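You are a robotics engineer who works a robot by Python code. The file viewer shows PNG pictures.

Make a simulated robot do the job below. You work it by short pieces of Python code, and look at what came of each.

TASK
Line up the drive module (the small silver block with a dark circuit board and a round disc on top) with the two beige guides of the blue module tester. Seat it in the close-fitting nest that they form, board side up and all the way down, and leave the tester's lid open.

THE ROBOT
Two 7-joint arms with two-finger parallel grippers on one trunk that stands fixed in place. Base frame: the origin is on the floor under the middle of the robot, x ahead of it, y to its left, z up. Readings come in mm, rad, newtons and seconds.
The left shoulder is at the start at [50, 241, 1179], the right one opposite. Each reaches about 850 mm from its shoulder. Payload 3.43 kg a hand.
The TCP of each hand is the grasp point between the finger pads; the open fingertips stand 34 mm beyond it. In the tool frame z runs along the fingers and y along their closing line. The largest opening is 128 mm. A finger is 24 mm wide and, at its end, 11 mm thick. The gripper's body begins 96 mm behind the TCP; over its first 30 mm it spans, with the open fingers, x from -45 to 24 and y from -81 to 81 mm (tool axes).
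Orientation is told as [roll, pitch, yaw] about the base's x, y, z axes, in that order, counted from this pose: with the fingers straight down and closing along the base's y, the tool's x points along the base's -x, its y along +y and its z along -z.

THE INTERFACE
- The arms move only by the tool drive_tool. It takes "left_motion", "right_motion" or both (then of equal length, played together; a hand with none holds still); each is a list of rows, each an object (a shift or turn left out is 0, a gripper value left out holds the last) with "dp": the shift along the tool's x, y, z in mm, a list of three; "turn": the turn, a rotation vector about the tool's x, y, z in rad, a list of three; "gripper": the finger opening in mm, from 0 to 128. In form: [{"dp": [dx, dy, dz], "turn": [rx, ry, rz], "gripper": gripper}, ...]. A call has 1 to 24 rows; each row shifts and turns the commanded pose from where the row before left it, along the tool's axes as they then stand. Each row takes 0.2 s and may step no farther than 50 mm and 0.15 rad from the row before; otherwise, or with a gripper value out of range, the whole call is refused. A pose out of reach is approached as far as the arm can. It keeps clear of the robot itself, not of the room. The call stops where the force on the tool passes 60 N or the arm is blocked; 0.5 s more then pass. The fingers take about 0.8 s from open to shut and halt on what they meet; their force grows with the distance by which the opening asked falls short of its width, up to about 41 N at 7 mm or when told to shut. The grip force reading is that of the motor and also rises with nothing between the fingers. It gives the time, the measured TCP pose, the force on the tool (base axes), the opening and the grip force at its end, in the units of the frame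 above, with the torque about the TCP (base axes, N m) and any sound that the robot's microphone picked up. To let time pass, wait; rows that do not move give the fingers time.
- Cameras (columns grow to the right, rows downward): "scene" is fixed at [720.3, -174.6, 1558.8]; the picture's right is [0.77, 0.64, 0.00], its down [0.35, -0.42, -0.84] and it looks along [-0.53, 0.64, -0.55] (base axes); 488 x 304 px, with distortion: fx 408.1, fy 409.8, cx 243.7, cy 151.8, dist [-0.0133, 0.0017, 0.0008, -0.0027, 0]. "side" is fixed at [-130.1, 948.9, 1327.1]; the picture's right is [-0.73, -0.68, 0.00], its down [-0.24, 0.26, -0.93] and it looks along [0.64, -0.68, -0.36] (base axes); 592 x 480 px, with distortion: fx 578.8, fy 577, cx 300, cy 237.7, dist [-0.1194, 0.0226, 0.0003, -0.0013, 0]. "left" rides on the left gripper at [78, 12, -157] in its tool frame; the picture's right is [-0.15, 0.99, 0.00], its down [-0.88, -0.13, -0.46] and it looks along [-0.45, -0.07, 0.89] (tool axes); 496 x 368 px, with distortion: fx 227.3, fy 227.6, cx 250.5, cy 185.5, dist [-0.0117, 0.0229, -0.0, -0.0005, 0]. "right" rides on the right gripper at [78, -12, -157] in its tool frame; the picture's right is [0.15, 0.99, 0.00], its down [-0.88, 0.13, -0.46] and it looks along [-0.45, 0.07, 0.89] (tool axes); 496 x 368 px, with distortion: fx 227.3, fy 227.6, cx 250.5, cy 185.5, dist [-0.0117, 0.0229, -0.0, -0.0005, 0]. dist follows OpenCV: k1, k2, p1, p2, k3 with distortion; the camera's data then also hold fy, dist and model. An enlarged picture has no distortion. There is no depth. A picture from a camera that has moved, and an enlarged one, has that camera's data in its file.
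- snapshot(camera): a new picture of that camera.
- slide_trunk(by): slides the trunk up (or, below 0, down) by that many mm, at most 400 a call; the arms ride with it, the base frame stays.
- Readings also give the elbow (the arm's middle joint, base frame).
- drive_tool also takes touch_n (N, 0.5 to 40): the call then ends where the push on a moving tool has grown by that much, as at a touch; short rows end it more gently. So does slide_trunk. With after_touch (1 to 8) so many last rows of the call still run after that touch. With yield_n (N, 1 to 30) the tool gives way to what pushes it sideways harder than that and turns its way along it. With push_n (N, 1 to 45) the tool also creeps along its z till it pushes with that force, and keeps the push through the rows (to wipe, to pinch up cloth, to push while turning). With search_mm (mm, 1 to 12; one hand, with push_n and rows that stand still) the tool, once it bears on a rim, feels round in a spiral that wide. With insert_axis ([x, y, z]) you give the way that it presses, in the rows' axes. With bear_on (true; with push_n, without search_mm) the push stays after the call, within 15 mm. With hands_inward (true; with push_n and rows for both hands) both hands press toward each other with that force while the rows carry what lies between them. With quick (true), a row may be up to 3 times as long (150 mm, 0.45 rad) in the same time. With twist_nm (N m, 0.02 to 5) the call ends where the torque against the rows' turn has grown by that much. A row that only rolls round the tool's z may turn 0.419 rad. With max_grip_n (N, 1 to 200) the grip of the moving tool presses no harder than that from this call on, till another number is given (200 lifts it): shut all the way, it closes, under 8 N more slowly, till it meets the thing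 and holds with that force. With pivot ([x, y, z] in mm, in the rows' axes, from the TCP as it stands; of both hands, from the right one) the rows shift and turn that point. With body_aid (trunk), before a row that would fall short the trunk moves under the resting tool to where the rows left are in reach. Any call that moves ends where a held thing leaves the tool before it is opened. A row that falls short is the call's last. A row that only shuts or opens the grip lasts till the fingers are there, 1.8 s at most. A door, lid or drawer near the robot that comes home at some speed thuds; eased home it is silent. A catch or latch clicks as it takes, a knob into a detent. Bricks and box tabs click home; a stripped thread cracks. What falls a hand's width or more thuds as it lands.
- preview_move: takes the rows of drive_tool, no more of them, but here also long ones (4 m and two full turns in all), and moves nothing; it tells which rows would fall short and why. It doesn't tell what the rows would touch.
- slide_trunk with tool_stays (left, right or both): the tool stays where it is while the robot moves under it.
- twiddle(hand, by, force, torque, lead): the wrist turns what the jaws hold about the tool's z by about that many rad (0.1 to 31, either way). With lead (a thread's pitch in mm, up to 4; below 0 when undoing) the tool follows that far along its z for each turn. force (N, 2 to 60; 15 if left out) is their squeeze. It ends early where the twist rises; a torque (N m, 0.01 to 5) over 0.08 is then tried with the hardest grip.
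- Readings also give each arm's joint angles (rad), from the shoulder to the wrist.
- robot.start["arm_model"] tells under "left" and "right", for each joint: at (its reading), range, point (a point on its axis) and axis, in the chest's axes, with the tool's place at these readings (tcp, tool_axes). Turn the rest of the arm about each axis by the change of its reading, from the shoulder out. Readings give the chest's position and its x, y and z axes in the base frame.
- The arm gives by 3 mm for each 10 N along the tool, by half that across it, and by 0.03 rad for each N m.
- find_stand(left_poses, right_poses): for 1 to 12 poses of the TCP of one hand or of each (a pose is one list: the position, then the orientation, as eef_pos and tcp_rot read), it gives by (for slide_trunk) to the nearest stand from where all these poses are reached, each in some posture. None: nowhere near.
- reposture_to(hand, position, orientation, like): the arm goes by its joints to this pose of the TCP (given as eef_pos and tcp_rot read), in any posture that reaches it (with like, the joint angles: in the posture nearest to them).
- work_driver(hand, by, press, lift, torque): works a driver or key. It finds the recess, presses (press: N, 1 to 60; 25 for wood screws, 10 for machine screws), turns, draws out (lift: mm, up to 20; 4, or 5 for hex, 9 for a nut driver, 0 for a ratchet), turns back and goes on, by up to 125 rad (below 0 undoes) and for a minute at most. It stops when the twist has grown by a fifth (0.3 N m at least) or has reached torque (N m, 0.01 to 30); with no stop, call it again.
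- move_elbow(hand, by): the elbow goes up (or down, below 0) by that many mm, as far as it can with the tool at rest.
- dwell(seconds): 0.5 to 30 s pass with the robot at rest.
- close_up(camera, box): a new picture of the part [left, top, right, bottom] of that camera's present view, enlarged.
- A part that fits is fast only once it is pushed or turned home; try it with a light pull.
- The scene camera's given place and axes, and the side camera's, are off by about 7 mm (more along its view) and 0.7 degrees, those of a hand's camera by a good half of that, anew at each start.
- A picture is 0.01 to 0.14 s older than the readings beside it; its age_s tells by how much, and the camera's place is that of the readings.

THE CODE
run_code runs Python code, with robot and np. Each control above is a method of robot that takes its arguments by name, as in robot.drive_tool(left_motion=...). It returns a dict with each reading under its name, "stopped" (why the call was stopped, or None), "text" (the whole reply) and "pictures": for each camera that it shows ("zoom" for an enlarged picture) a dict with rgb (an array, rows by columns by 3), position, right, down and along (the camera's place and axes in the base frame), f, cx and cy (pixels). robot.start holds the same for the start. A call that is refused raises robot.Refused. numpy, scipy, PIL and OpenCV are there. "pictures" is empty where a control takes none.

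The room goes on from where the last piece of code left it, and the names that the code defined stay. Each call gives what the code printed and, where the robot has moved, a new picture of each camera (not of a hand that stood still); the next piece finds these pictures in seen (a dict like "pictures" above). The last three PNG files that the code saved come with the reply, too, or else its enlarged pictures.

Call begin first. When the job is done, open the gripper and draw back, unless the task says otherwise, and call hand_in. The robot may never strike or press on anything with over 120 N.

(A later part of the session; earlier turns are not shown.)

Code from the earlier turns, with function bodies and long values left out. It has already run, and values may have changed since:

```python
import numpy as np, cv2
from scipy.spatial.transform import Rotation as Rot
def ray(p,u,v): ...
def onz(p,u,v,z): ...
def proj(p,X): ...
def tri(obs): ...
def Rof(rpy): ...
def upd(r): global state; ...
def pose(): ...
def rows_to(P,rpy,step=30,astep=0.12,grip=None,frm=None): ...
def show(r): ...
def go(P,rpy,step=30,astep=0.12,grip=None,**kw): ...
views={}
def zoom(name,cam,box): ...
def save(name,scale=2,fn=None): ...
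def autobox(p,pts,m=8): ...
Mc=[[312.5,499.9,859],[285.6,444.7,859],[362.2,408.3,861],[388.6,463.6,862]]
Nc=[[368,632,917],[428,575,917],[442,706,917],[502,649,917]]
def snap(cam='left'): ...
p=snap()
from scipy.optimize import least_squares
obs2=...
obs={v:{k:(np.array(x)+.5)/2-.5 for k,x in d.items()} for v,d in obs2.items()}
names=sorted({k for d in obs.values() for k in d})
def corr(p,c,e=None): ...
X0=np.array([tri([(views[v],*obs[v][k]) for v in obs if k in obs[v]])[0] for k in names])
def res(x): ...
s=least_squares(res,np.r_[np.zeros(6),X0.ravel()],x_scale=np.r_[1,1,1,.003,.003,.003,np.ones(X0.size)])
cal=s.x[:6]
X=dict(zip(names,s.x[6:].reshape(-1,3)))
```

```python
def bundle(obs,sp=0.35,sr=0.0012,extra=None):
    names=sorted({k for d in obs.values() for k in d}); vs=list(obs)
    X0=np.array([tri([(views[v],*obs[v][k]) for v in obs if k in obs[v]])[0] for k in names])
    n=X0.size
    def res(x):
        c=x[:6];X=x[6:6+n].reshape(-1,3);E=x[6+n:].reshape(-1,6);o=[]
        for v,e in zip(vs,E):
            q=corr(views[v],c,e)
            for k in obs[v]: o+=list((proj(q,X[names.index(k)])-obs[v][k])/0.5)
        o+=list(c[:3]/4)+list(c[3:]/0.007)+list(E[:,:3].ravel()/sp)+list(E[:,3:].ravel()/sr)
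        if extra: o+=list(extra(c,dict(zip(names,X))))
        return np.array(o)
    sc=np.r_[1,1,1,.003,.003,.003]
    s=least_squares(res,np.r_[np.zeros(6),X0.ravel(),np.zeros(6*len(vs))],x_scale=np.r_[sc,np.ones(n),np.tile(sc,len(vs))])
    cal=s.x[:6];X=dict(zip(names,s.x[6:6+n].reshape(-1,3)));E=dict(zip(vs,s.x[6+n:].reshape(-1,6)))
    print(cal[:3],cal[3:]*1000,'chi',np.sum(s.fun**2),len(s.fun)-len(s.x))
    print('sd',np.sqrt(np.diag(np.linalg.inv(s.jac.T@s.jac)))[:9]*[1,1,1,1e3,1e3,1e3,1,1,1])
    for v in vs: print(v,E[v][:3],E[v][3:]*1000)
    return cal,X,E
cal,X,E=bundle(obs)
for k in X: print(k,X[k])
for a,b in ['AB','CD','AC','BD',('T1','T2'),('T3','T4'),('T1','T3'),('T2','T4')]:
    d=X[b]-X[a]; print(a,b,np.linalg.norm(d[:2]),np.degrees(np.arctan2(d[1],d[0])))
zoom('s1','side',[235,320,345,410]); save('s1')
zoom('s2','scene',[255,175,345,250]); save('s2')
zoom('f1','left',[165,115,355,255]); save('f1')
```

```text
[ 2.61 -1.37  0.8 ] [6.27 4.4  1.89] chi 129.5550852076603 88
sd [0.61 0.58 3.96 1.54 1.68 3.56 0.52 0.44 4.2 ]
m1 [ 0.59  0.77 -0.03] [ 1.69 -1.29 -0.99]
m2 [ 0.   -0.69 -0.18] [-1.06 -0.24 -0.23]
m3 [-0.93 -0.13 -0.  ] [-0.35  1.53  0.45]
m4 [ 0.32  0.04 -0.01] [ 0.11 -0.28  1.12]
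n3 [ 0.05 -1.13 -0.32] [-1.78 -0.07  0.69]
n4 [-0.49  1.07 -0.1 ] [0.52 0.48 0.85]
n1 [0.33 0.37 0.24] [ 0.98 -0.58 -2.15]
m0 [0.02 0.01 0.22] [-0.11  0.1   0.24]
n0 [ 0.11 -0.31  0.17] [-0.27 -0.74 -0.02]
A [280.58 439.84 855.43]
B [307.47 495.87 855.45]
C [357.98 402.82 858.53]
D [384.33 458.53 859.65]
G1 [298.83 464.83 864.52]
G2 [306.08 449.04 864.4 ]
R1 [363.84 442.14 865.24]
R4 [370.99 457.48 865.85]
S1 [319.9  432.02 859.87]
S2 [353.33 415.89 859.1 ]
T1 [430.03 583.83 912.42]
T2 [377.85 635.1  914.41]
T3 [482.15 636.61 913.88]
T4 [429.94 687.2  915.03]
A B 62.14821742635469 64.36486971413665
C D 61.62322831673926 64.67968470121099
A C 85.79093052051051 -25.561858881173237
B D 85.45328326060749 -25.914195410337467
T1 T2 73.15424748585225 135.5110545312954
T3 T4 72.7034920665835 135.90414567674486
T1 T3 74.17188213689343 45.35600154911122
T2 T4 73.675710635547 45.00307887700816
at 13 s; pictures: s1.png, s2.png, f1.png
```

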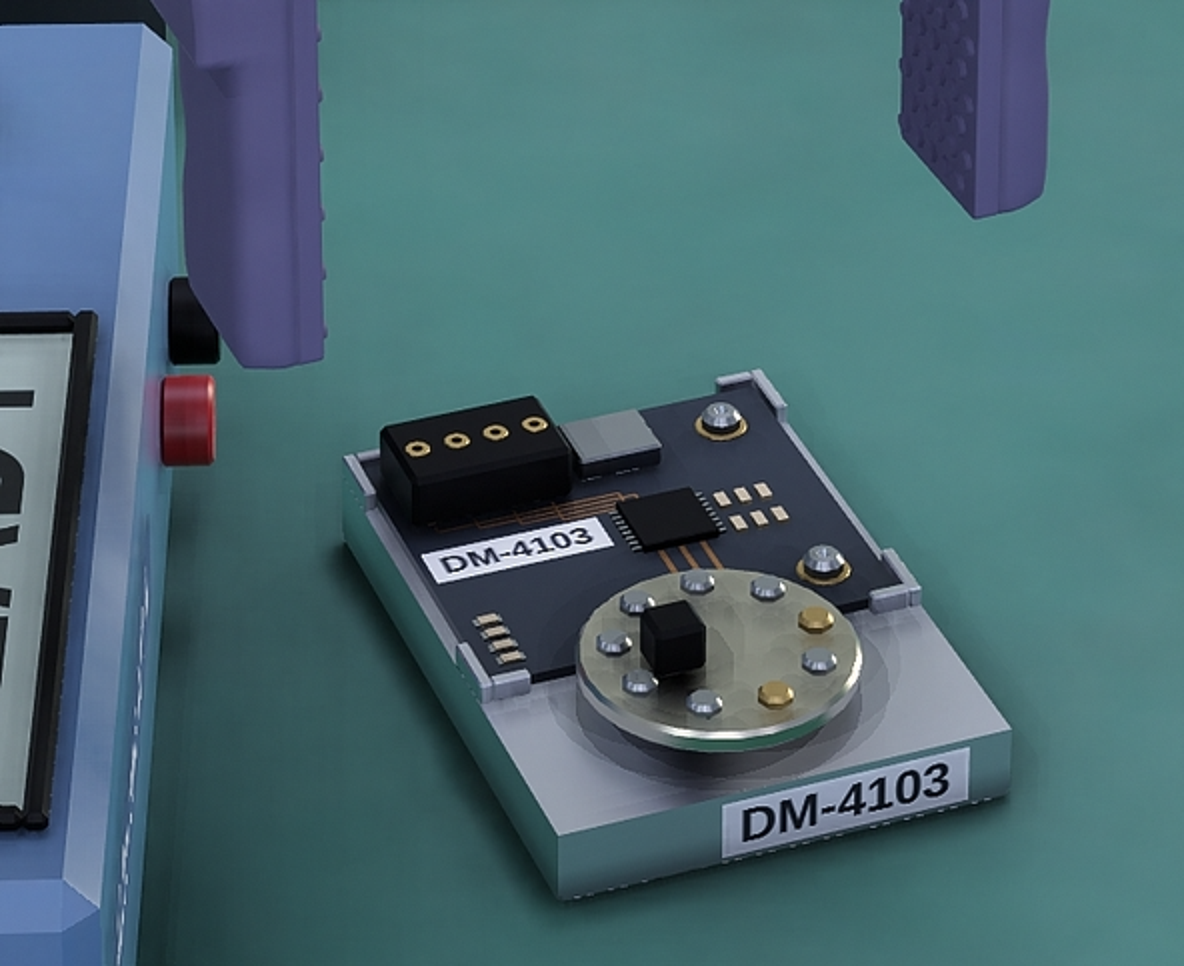

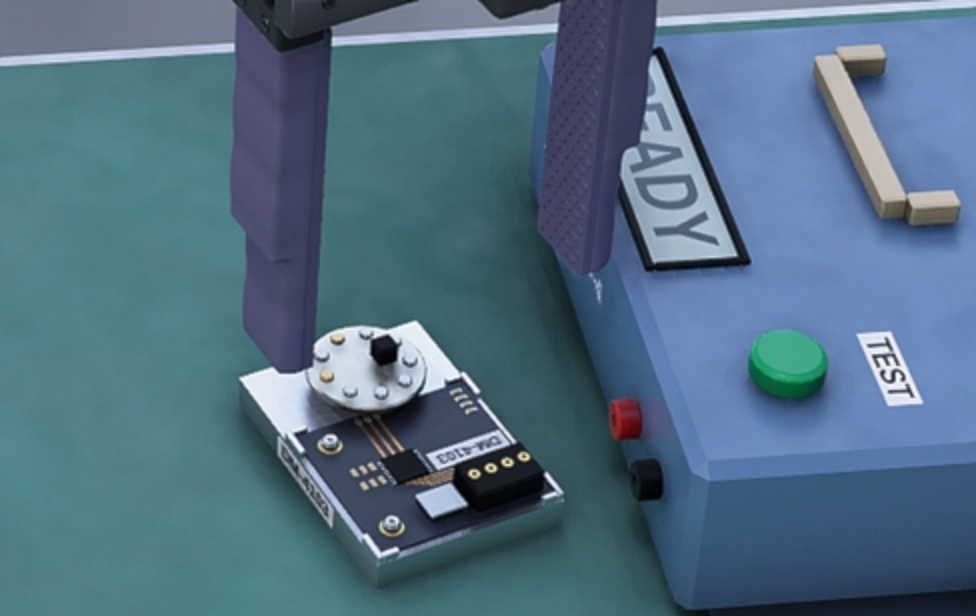

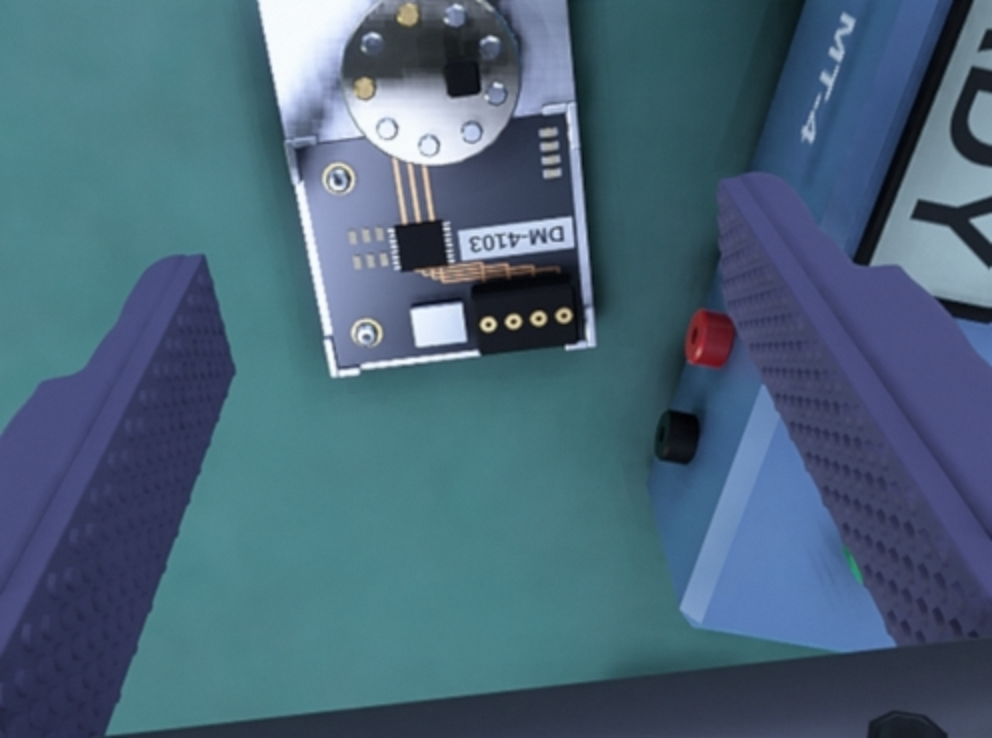

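```python
q=corr(views['f1'],cal)
for nm,uv,z in [('top corner',(680,608),900),('top edge',(767,385),900),('red',(688,338),878),('bottom',(650,485),848)]:
    P=onz(q,uv[0]/2,uv[1]/2,z); print(nm,P,(P[0]+P[1])*.7071)
print(tri([(corr(views['m3'],cal),877/2,345/2),(corr(views['m4'],cal),871/2,630/2)]))
mc=np.mean([X[k] for k in 'ABCD'],0); myaw=np.radians(-25.6)
ex=np.array([np.cos(myaw),np.sin(myaw),0]); ey=np.array([-ex[1],ex[0],0])
P=mc+ey*(39+21)+ex*12; print(mc,P,(P[0]+P[1])*.7071)
r=go([mc[0],mc[1],915],[0,0,myaw],step=12,grip=78,touch_n=6)
p=snap(); zoom('m5','left',autobox(p,[X[k] for k in 'ABCD'],m=20)); save('m5')
zoom('s3','side',[225,310,355,420]); save('s3')
```

```text
top corner [429.06 448.51 900.  ] 620.5290373853354
top edge [390.53 488.39 900.  ] 621.4868827907832
red [384.44 478.62 878.  ] 610.2735634052689
bottom [431.11 448.59 848.  ] 622.0360413951527
(array([389.56, 479.68, 869.29]), [0.36, 0.36])
[332.59 449.27 857.27] [369.34 498.19 857.27] 613.4304212154971
stopped None t 14.8 pos [332.3, 448.9, 915.3] rot [0.003, -0.001, -0.453] F [0.4, 0.7, -0.4] T [0.03, -0.01, -0.04] w 78.0 0.0
at 15 s; pictures: scene, left, side, m5.png, s3.png
```

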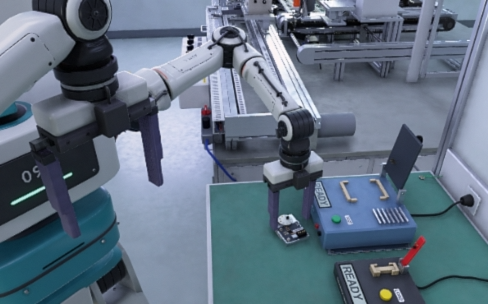

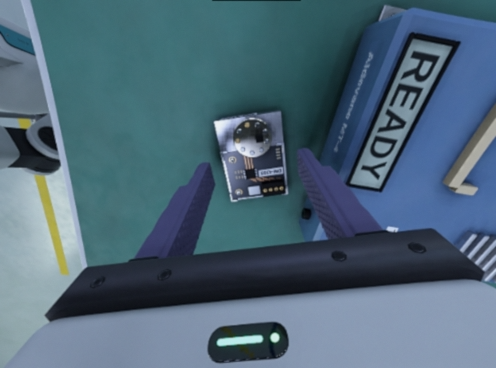

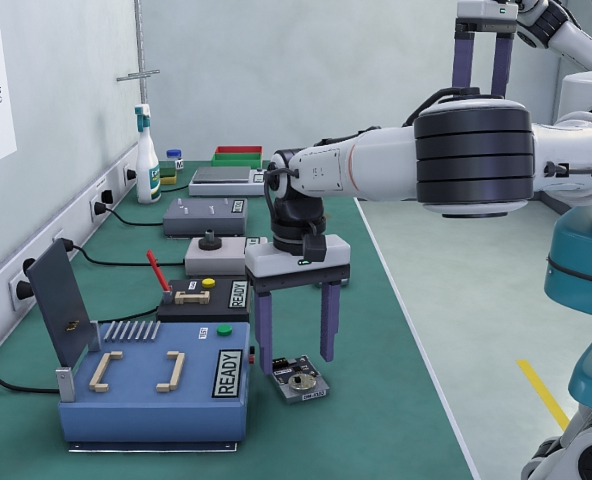

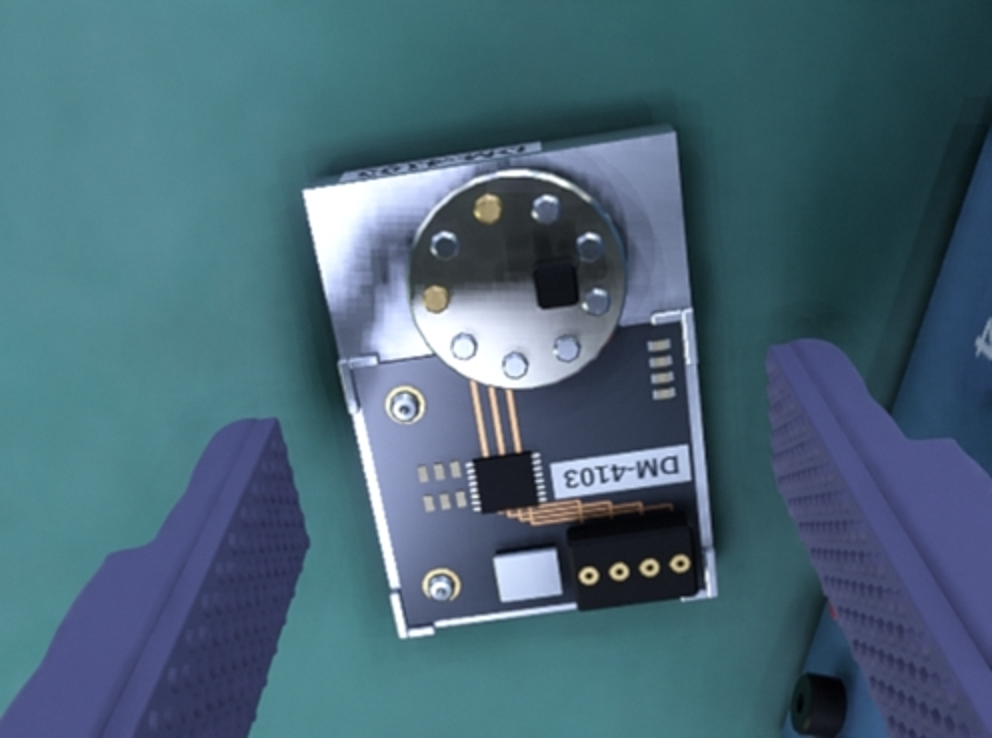

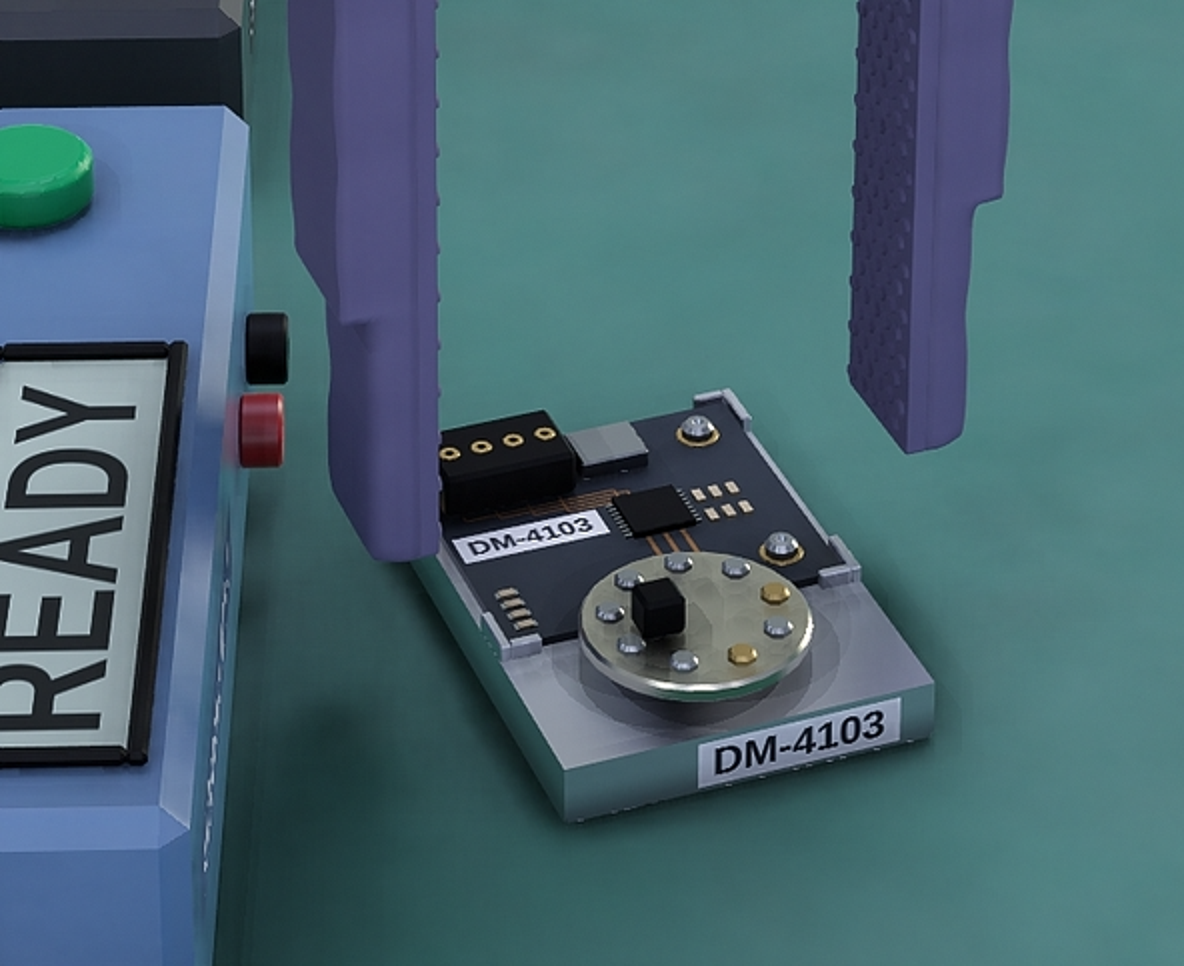

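```python
r=go([mc[0],mc[1],893],[0,0,myaw],step=6,touch_n=3)
if not r['stopped']:
    r=go([mc[0],mc[1],871],[0,0,myaw],step=1.5,touch_n=3)
print(r['text'])
p=snap(); zoom('m6','left',autobox(p,[X[k] for k in 'ABCD'],m=20)); save('m6')
zoom('s3','side',[225,310,355,420]); save('s3')
```

```text
stopped None t 16.1 pos [334.1, 449.4, 891.1] rot [0.002, -0.008, -0.442] F [-0.7, 0.4, -0.2] T [0.0, -0.03, -0.02] w 78.0 0.0
stopped stopped in row 9 (left hand): the force on the tool changed by as much as was asked; the commanded pose now lies on the row's line, as far along as the tool got t 18.4 pos [332.1, 449.5, 883.7] rot [-0.001, 0.001, -0.442] F [-0.6, -0.8, -0.4] T [0.01, 0.02, -0.01] w 78.0 0.1
time: 18.4
left_eef_pos: [332.1, 449.5, 883.7]
left_tcp_rot: [-0.001, 0.001, -0.442]
left_wrist_force: [-0.6, -0.8, -0.4]
left_wrist_torque: [0.01, 0.02, -0.01]
left_grip_width: 78.0
left_gripper_force: 0.1
left_joint angles: [0.131, 1.681, -0.421, 2.026, 1.543, -1.264, -0.012]
left_elbow: [66.5, 550.9, 1210.3]
right_eef_pos: [302.4, 37.8, 1224.0]
right_tcp_rot: [0.0, 0.001, -0.001]
right_wrist_force: [0.5, 0.9, 0.1]
right_wrist_torque: [0.02, 0.04, -0.03]
right_grip_width: 127.9
right_gripper_force: 0.1
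right_joint angles: [2.073, 0.052, -1.185, 1.539, -1.04, 1.948, -1.452]
right_elbow: [319.0, -238.0, 1341.6]
left joints allow a turn about the tool's z of: [2.967, -2.967]
trunk travel left (down, up): [-355.0, 46.0]
chest position: [0.2, -0.3, 1183.4]
chest axes: [[1.0, 0.0, 0.0], [0.0, 1.0, 0.0], [0.0, 0.0, 1.0]]
stopped in row 9 (left hand): the force on the tool changed by as much as was asked; the commanded pose now lies on the row's line, as far along as the tool got
at 18 s; pictures: scene, left, side, m6.png, s3.png
```

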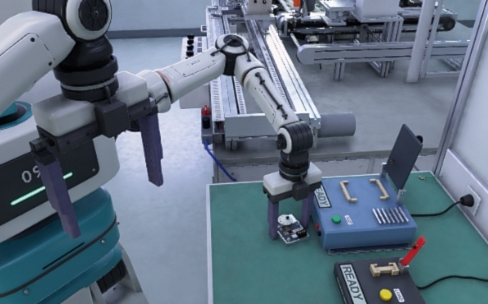

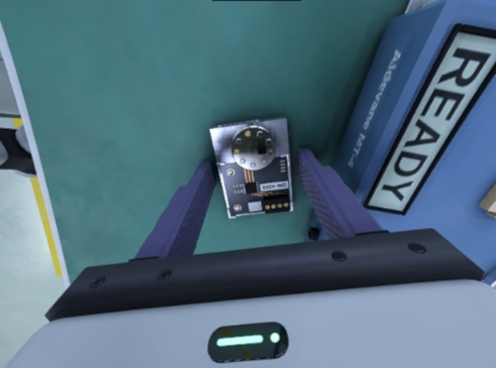

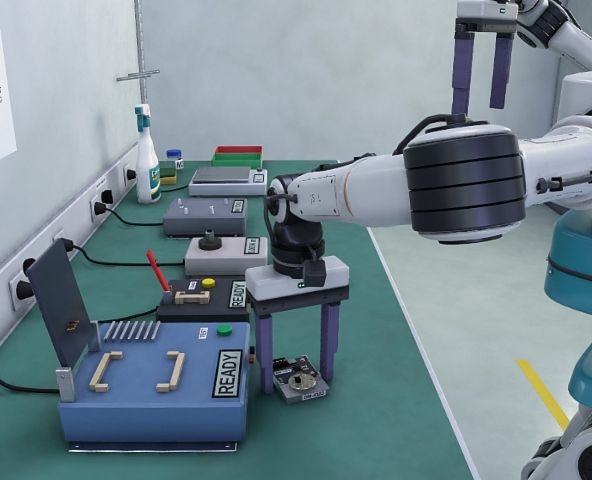

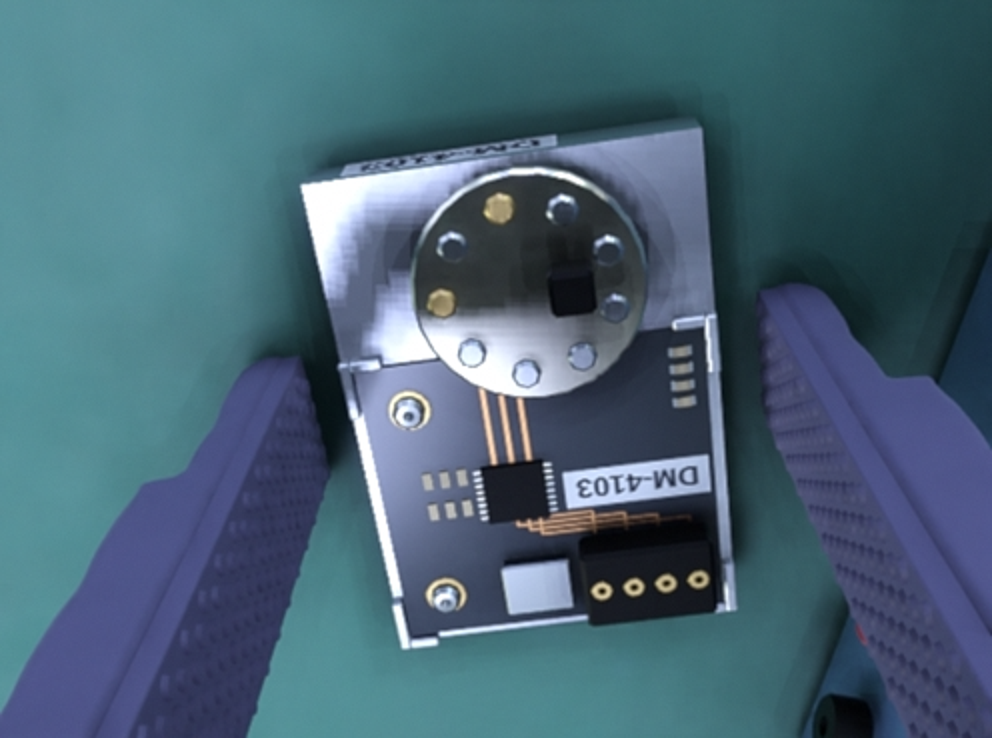

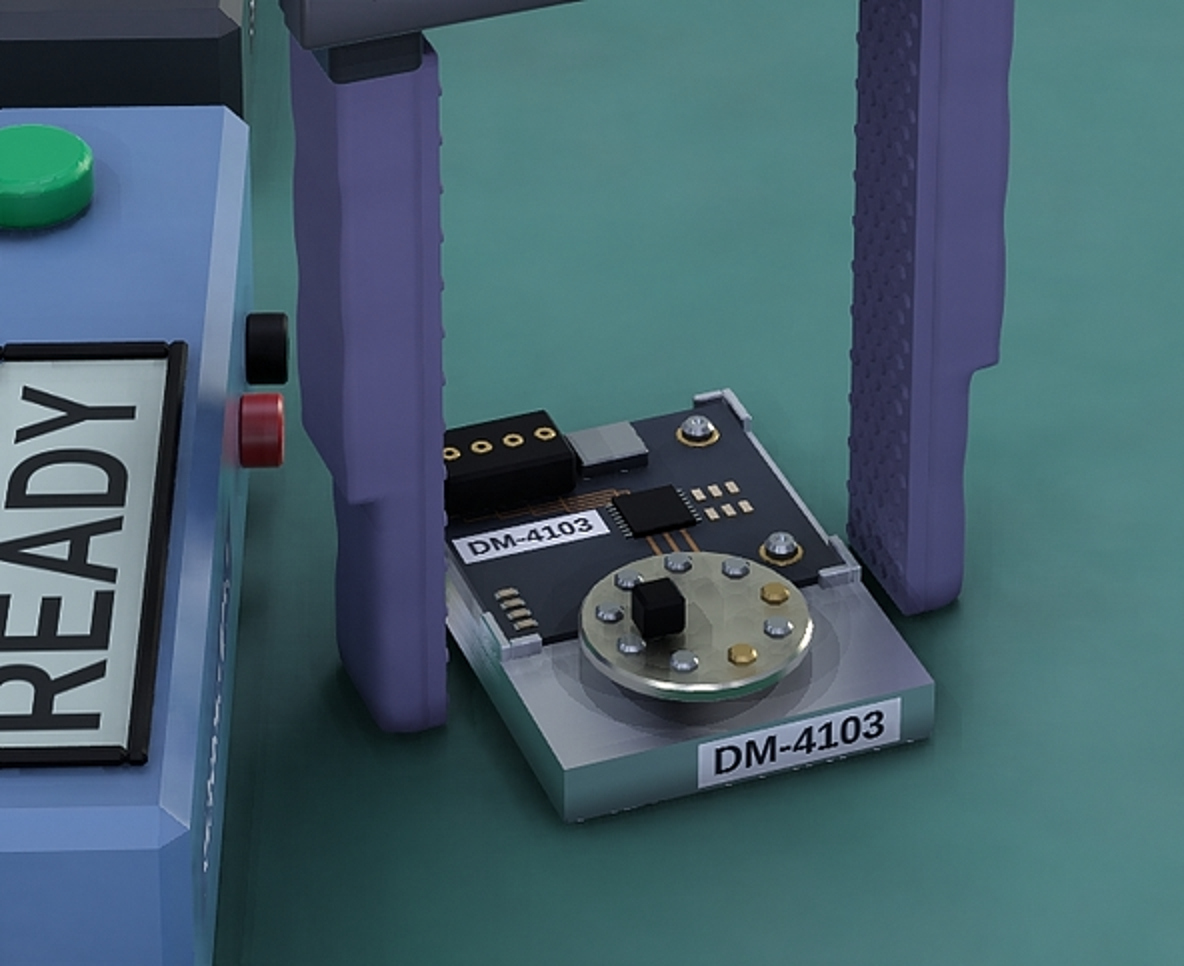

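```python
r=upd(robot.drive_tool(left_motion=[{'dp':[0,0,-1.5]},{}]));show(r)
r=upd(robot.drive_tool(left_motion=[{'gripper':68},{},{}]));show(r)
r=upd(robot.drive_tool(left_motion=[{'gripper':0},{},{},{},{}],max_grip_n=30));show(r)
p=snap(); zoom('g0','left',[187,110,317,230]); save('g0')
zoom('s3','side',[225,310,355,420]); save('s3')
```

```text
stopped None t 19.0 pos [332.2, 448.3, 886.5] rot [-0.001, 0.001, -0.442] F [0.0, 0.6, 1.1] T [0.02, 0.03, -0.01] w 78.0 0.2
stopped None t 20.1 pos [332.2, 448.3, 886.6] rot [-0.001, 0.001, -0.442] F [-0.2, -0.1, 0.5] T [0.0, 0.05, -0.02] w 68.0 0.1
stopped None t 21.9 pos [332.2, 448.3, 886.6] rot [-0.002, 0.001, -0.442] F [-0.4, 0.5, -0.3] T [0.02, -0.01, -0.05] w 61.8 24.4
at 22 s; pictures: scene, left, side, g0.png, s3.png
```

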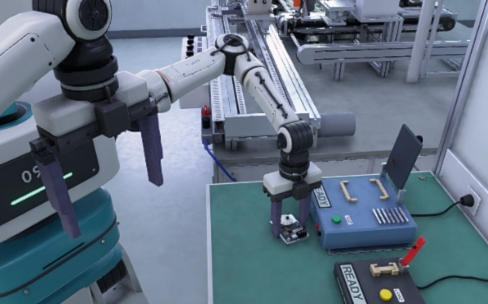

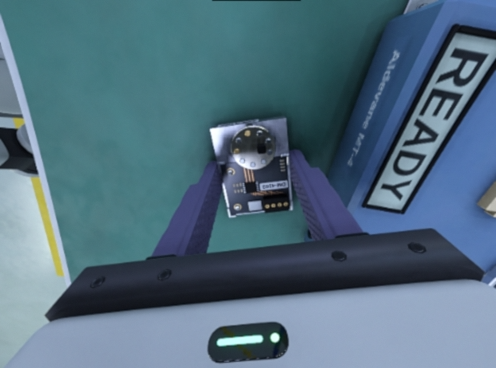

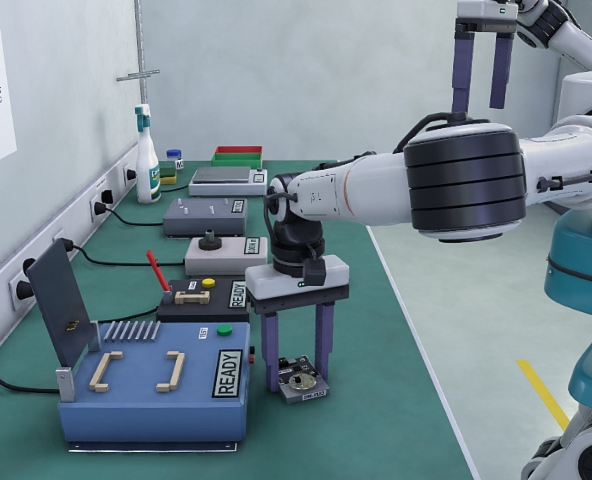

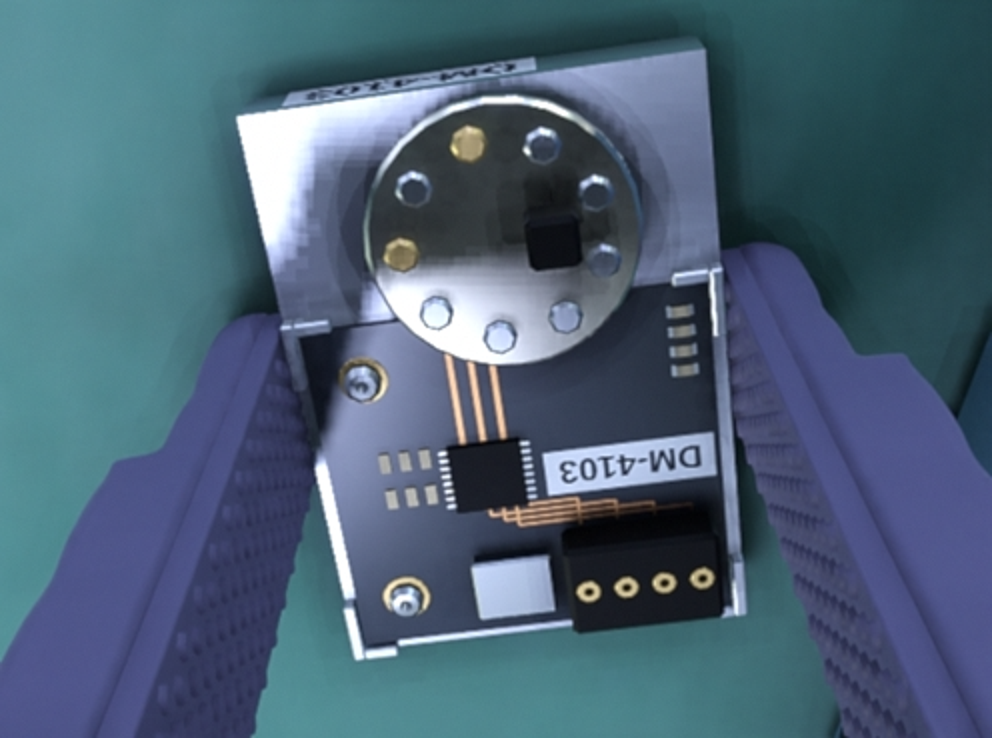

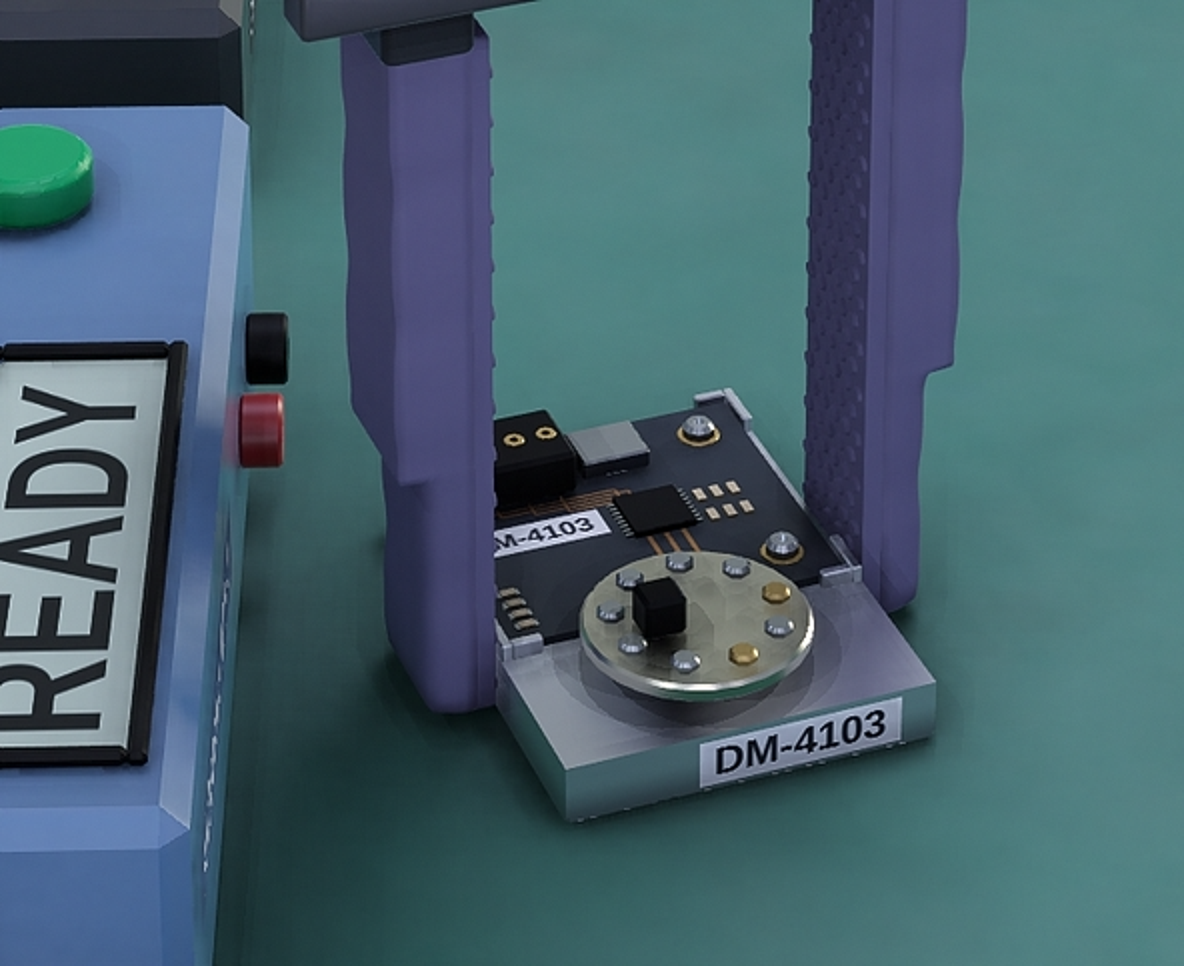

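```python
r=upd(robot.drive_tool(left_motion=[{'dp':[0,0,-d]} for d in [2,4,8,12,16,16,16,16,10,5]]+[{},{}]));show(r)
p=snap(); zoom('g1','left',[187,110,317,230]); save('g1')
c=proj(robot.start['pictures']['side'],pose()[0]-[0,0,25])
zoom('s4','side',[c[0]-55,c[1]-45,c[0]+55,c[1]+45]); save('s4')
```

```text
stopped None t 24.4 pos [332.4, 449.1, 990.6] rot [-0.002, 0.001, -0.442] F [-0.1, -0.2, -0.8] T [0.02, 0.02, 0.02] w 61.8 24.6
at 24 s; pictures: scene, left, side, g1.png, s4.png
```

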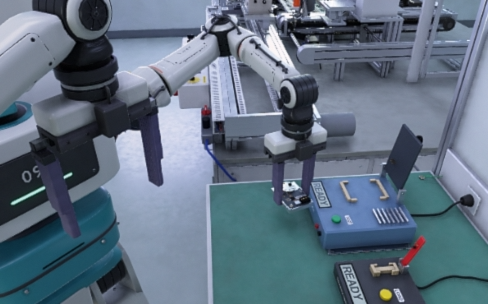

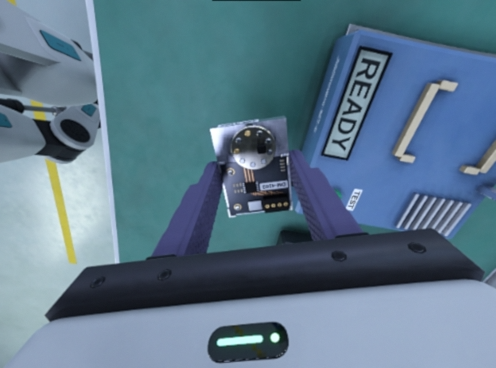

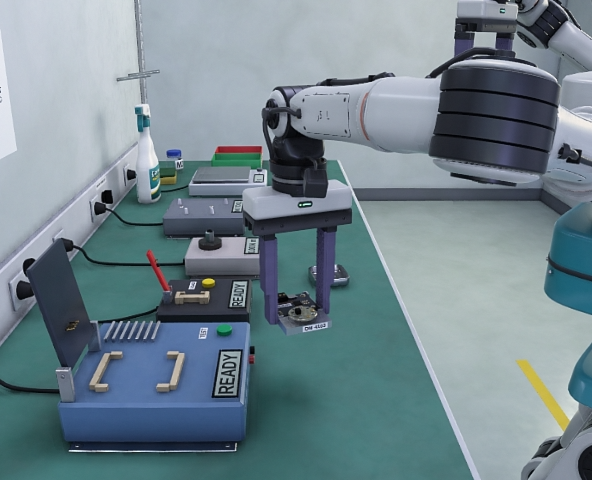

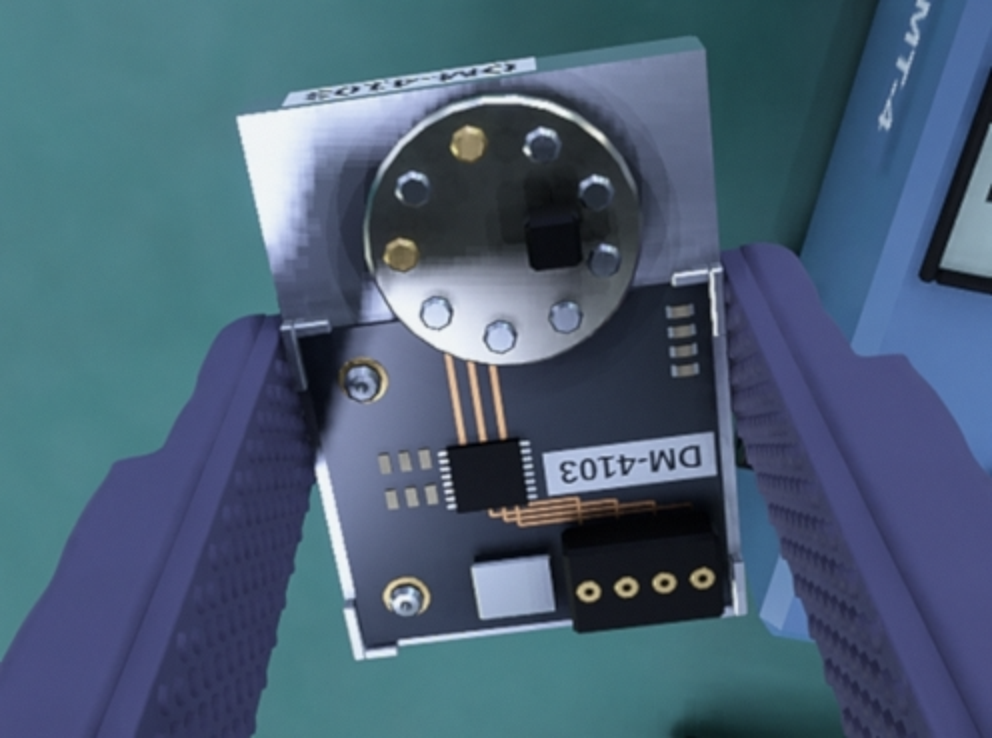

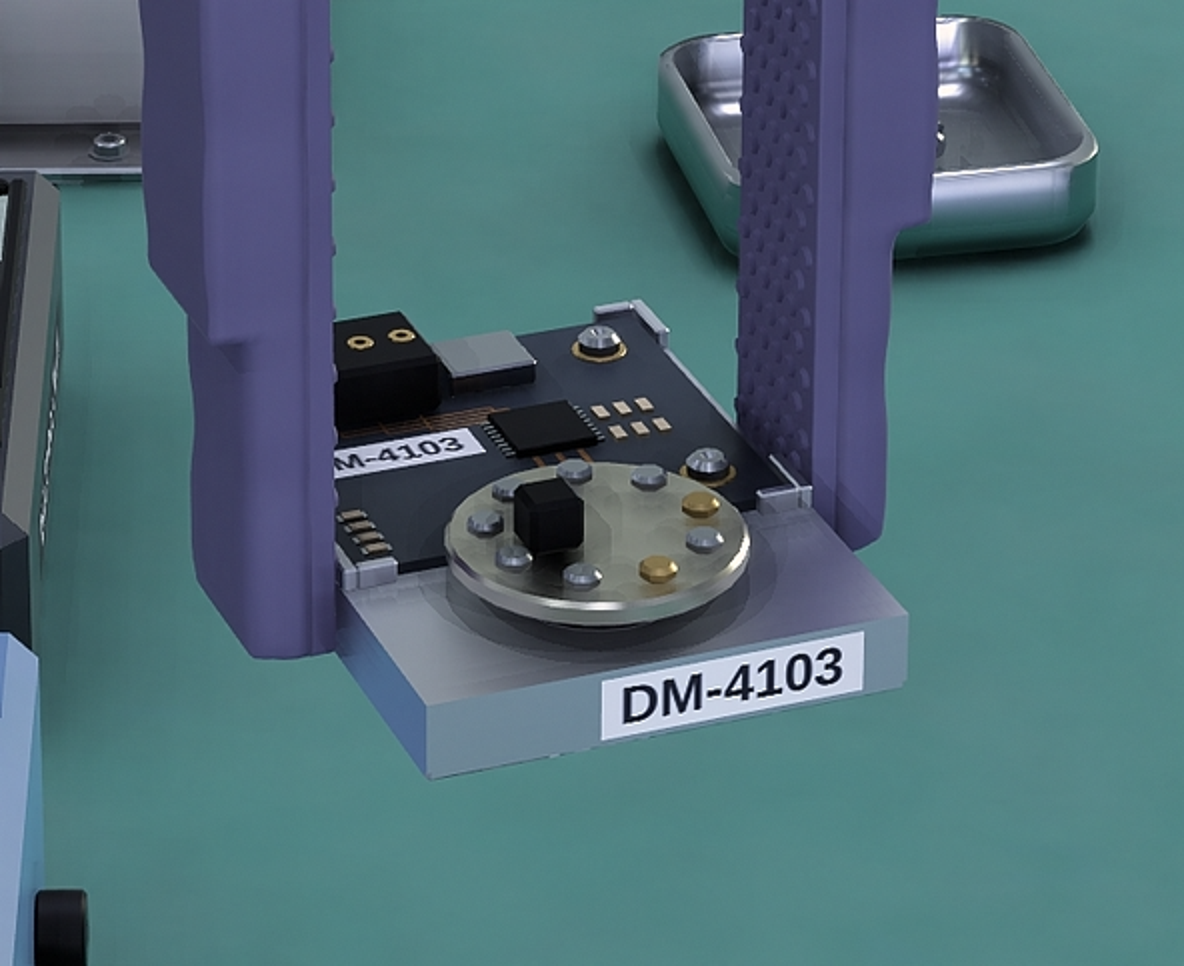

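```python
r=go([375,560,990],[0,0,0.79],step=15,astep=0.08)
r=go([430,635.7,975],[0,0,0.79],step=10,astep=0.08)
r=upd(robot.dwell(seconds=0.6));show(r)
p=snap(); zoom('h0','left',[175,95,325,240]); save('h0')
zoom('s5','side',[75,310,205,410]); save('s5')
zoom('s6','scene',[325,150,410,215]); save('s6')
```

```text
stopped None t 27.9 pos [376.6, 559.9, 990.3] rot [-0.001, 0.0, 0.784] F [0.3, -0.2, -0.9] T [0.0, -0.02, 0.0] w 61.8 24.1
stopped None t 30.3 pos [428.9, 635.1, 974.7] rot [-0.002, -0.001, 0.792] F [0.2, 0.1, -1.5] T [-0.03, 0.0, 0.0] w 61.8 24.3
stopped None t 30.9 pos [428.5, 635.0, 974.7] rot [-0.002, -0.001, 0.792] F [0.2, -0.2, -1.1] T [0.0, -0.01, 0.01] w 61.8 24.2
at 31 s; pictures: scene, left, side, h0.png, s5.png, s6.png
```

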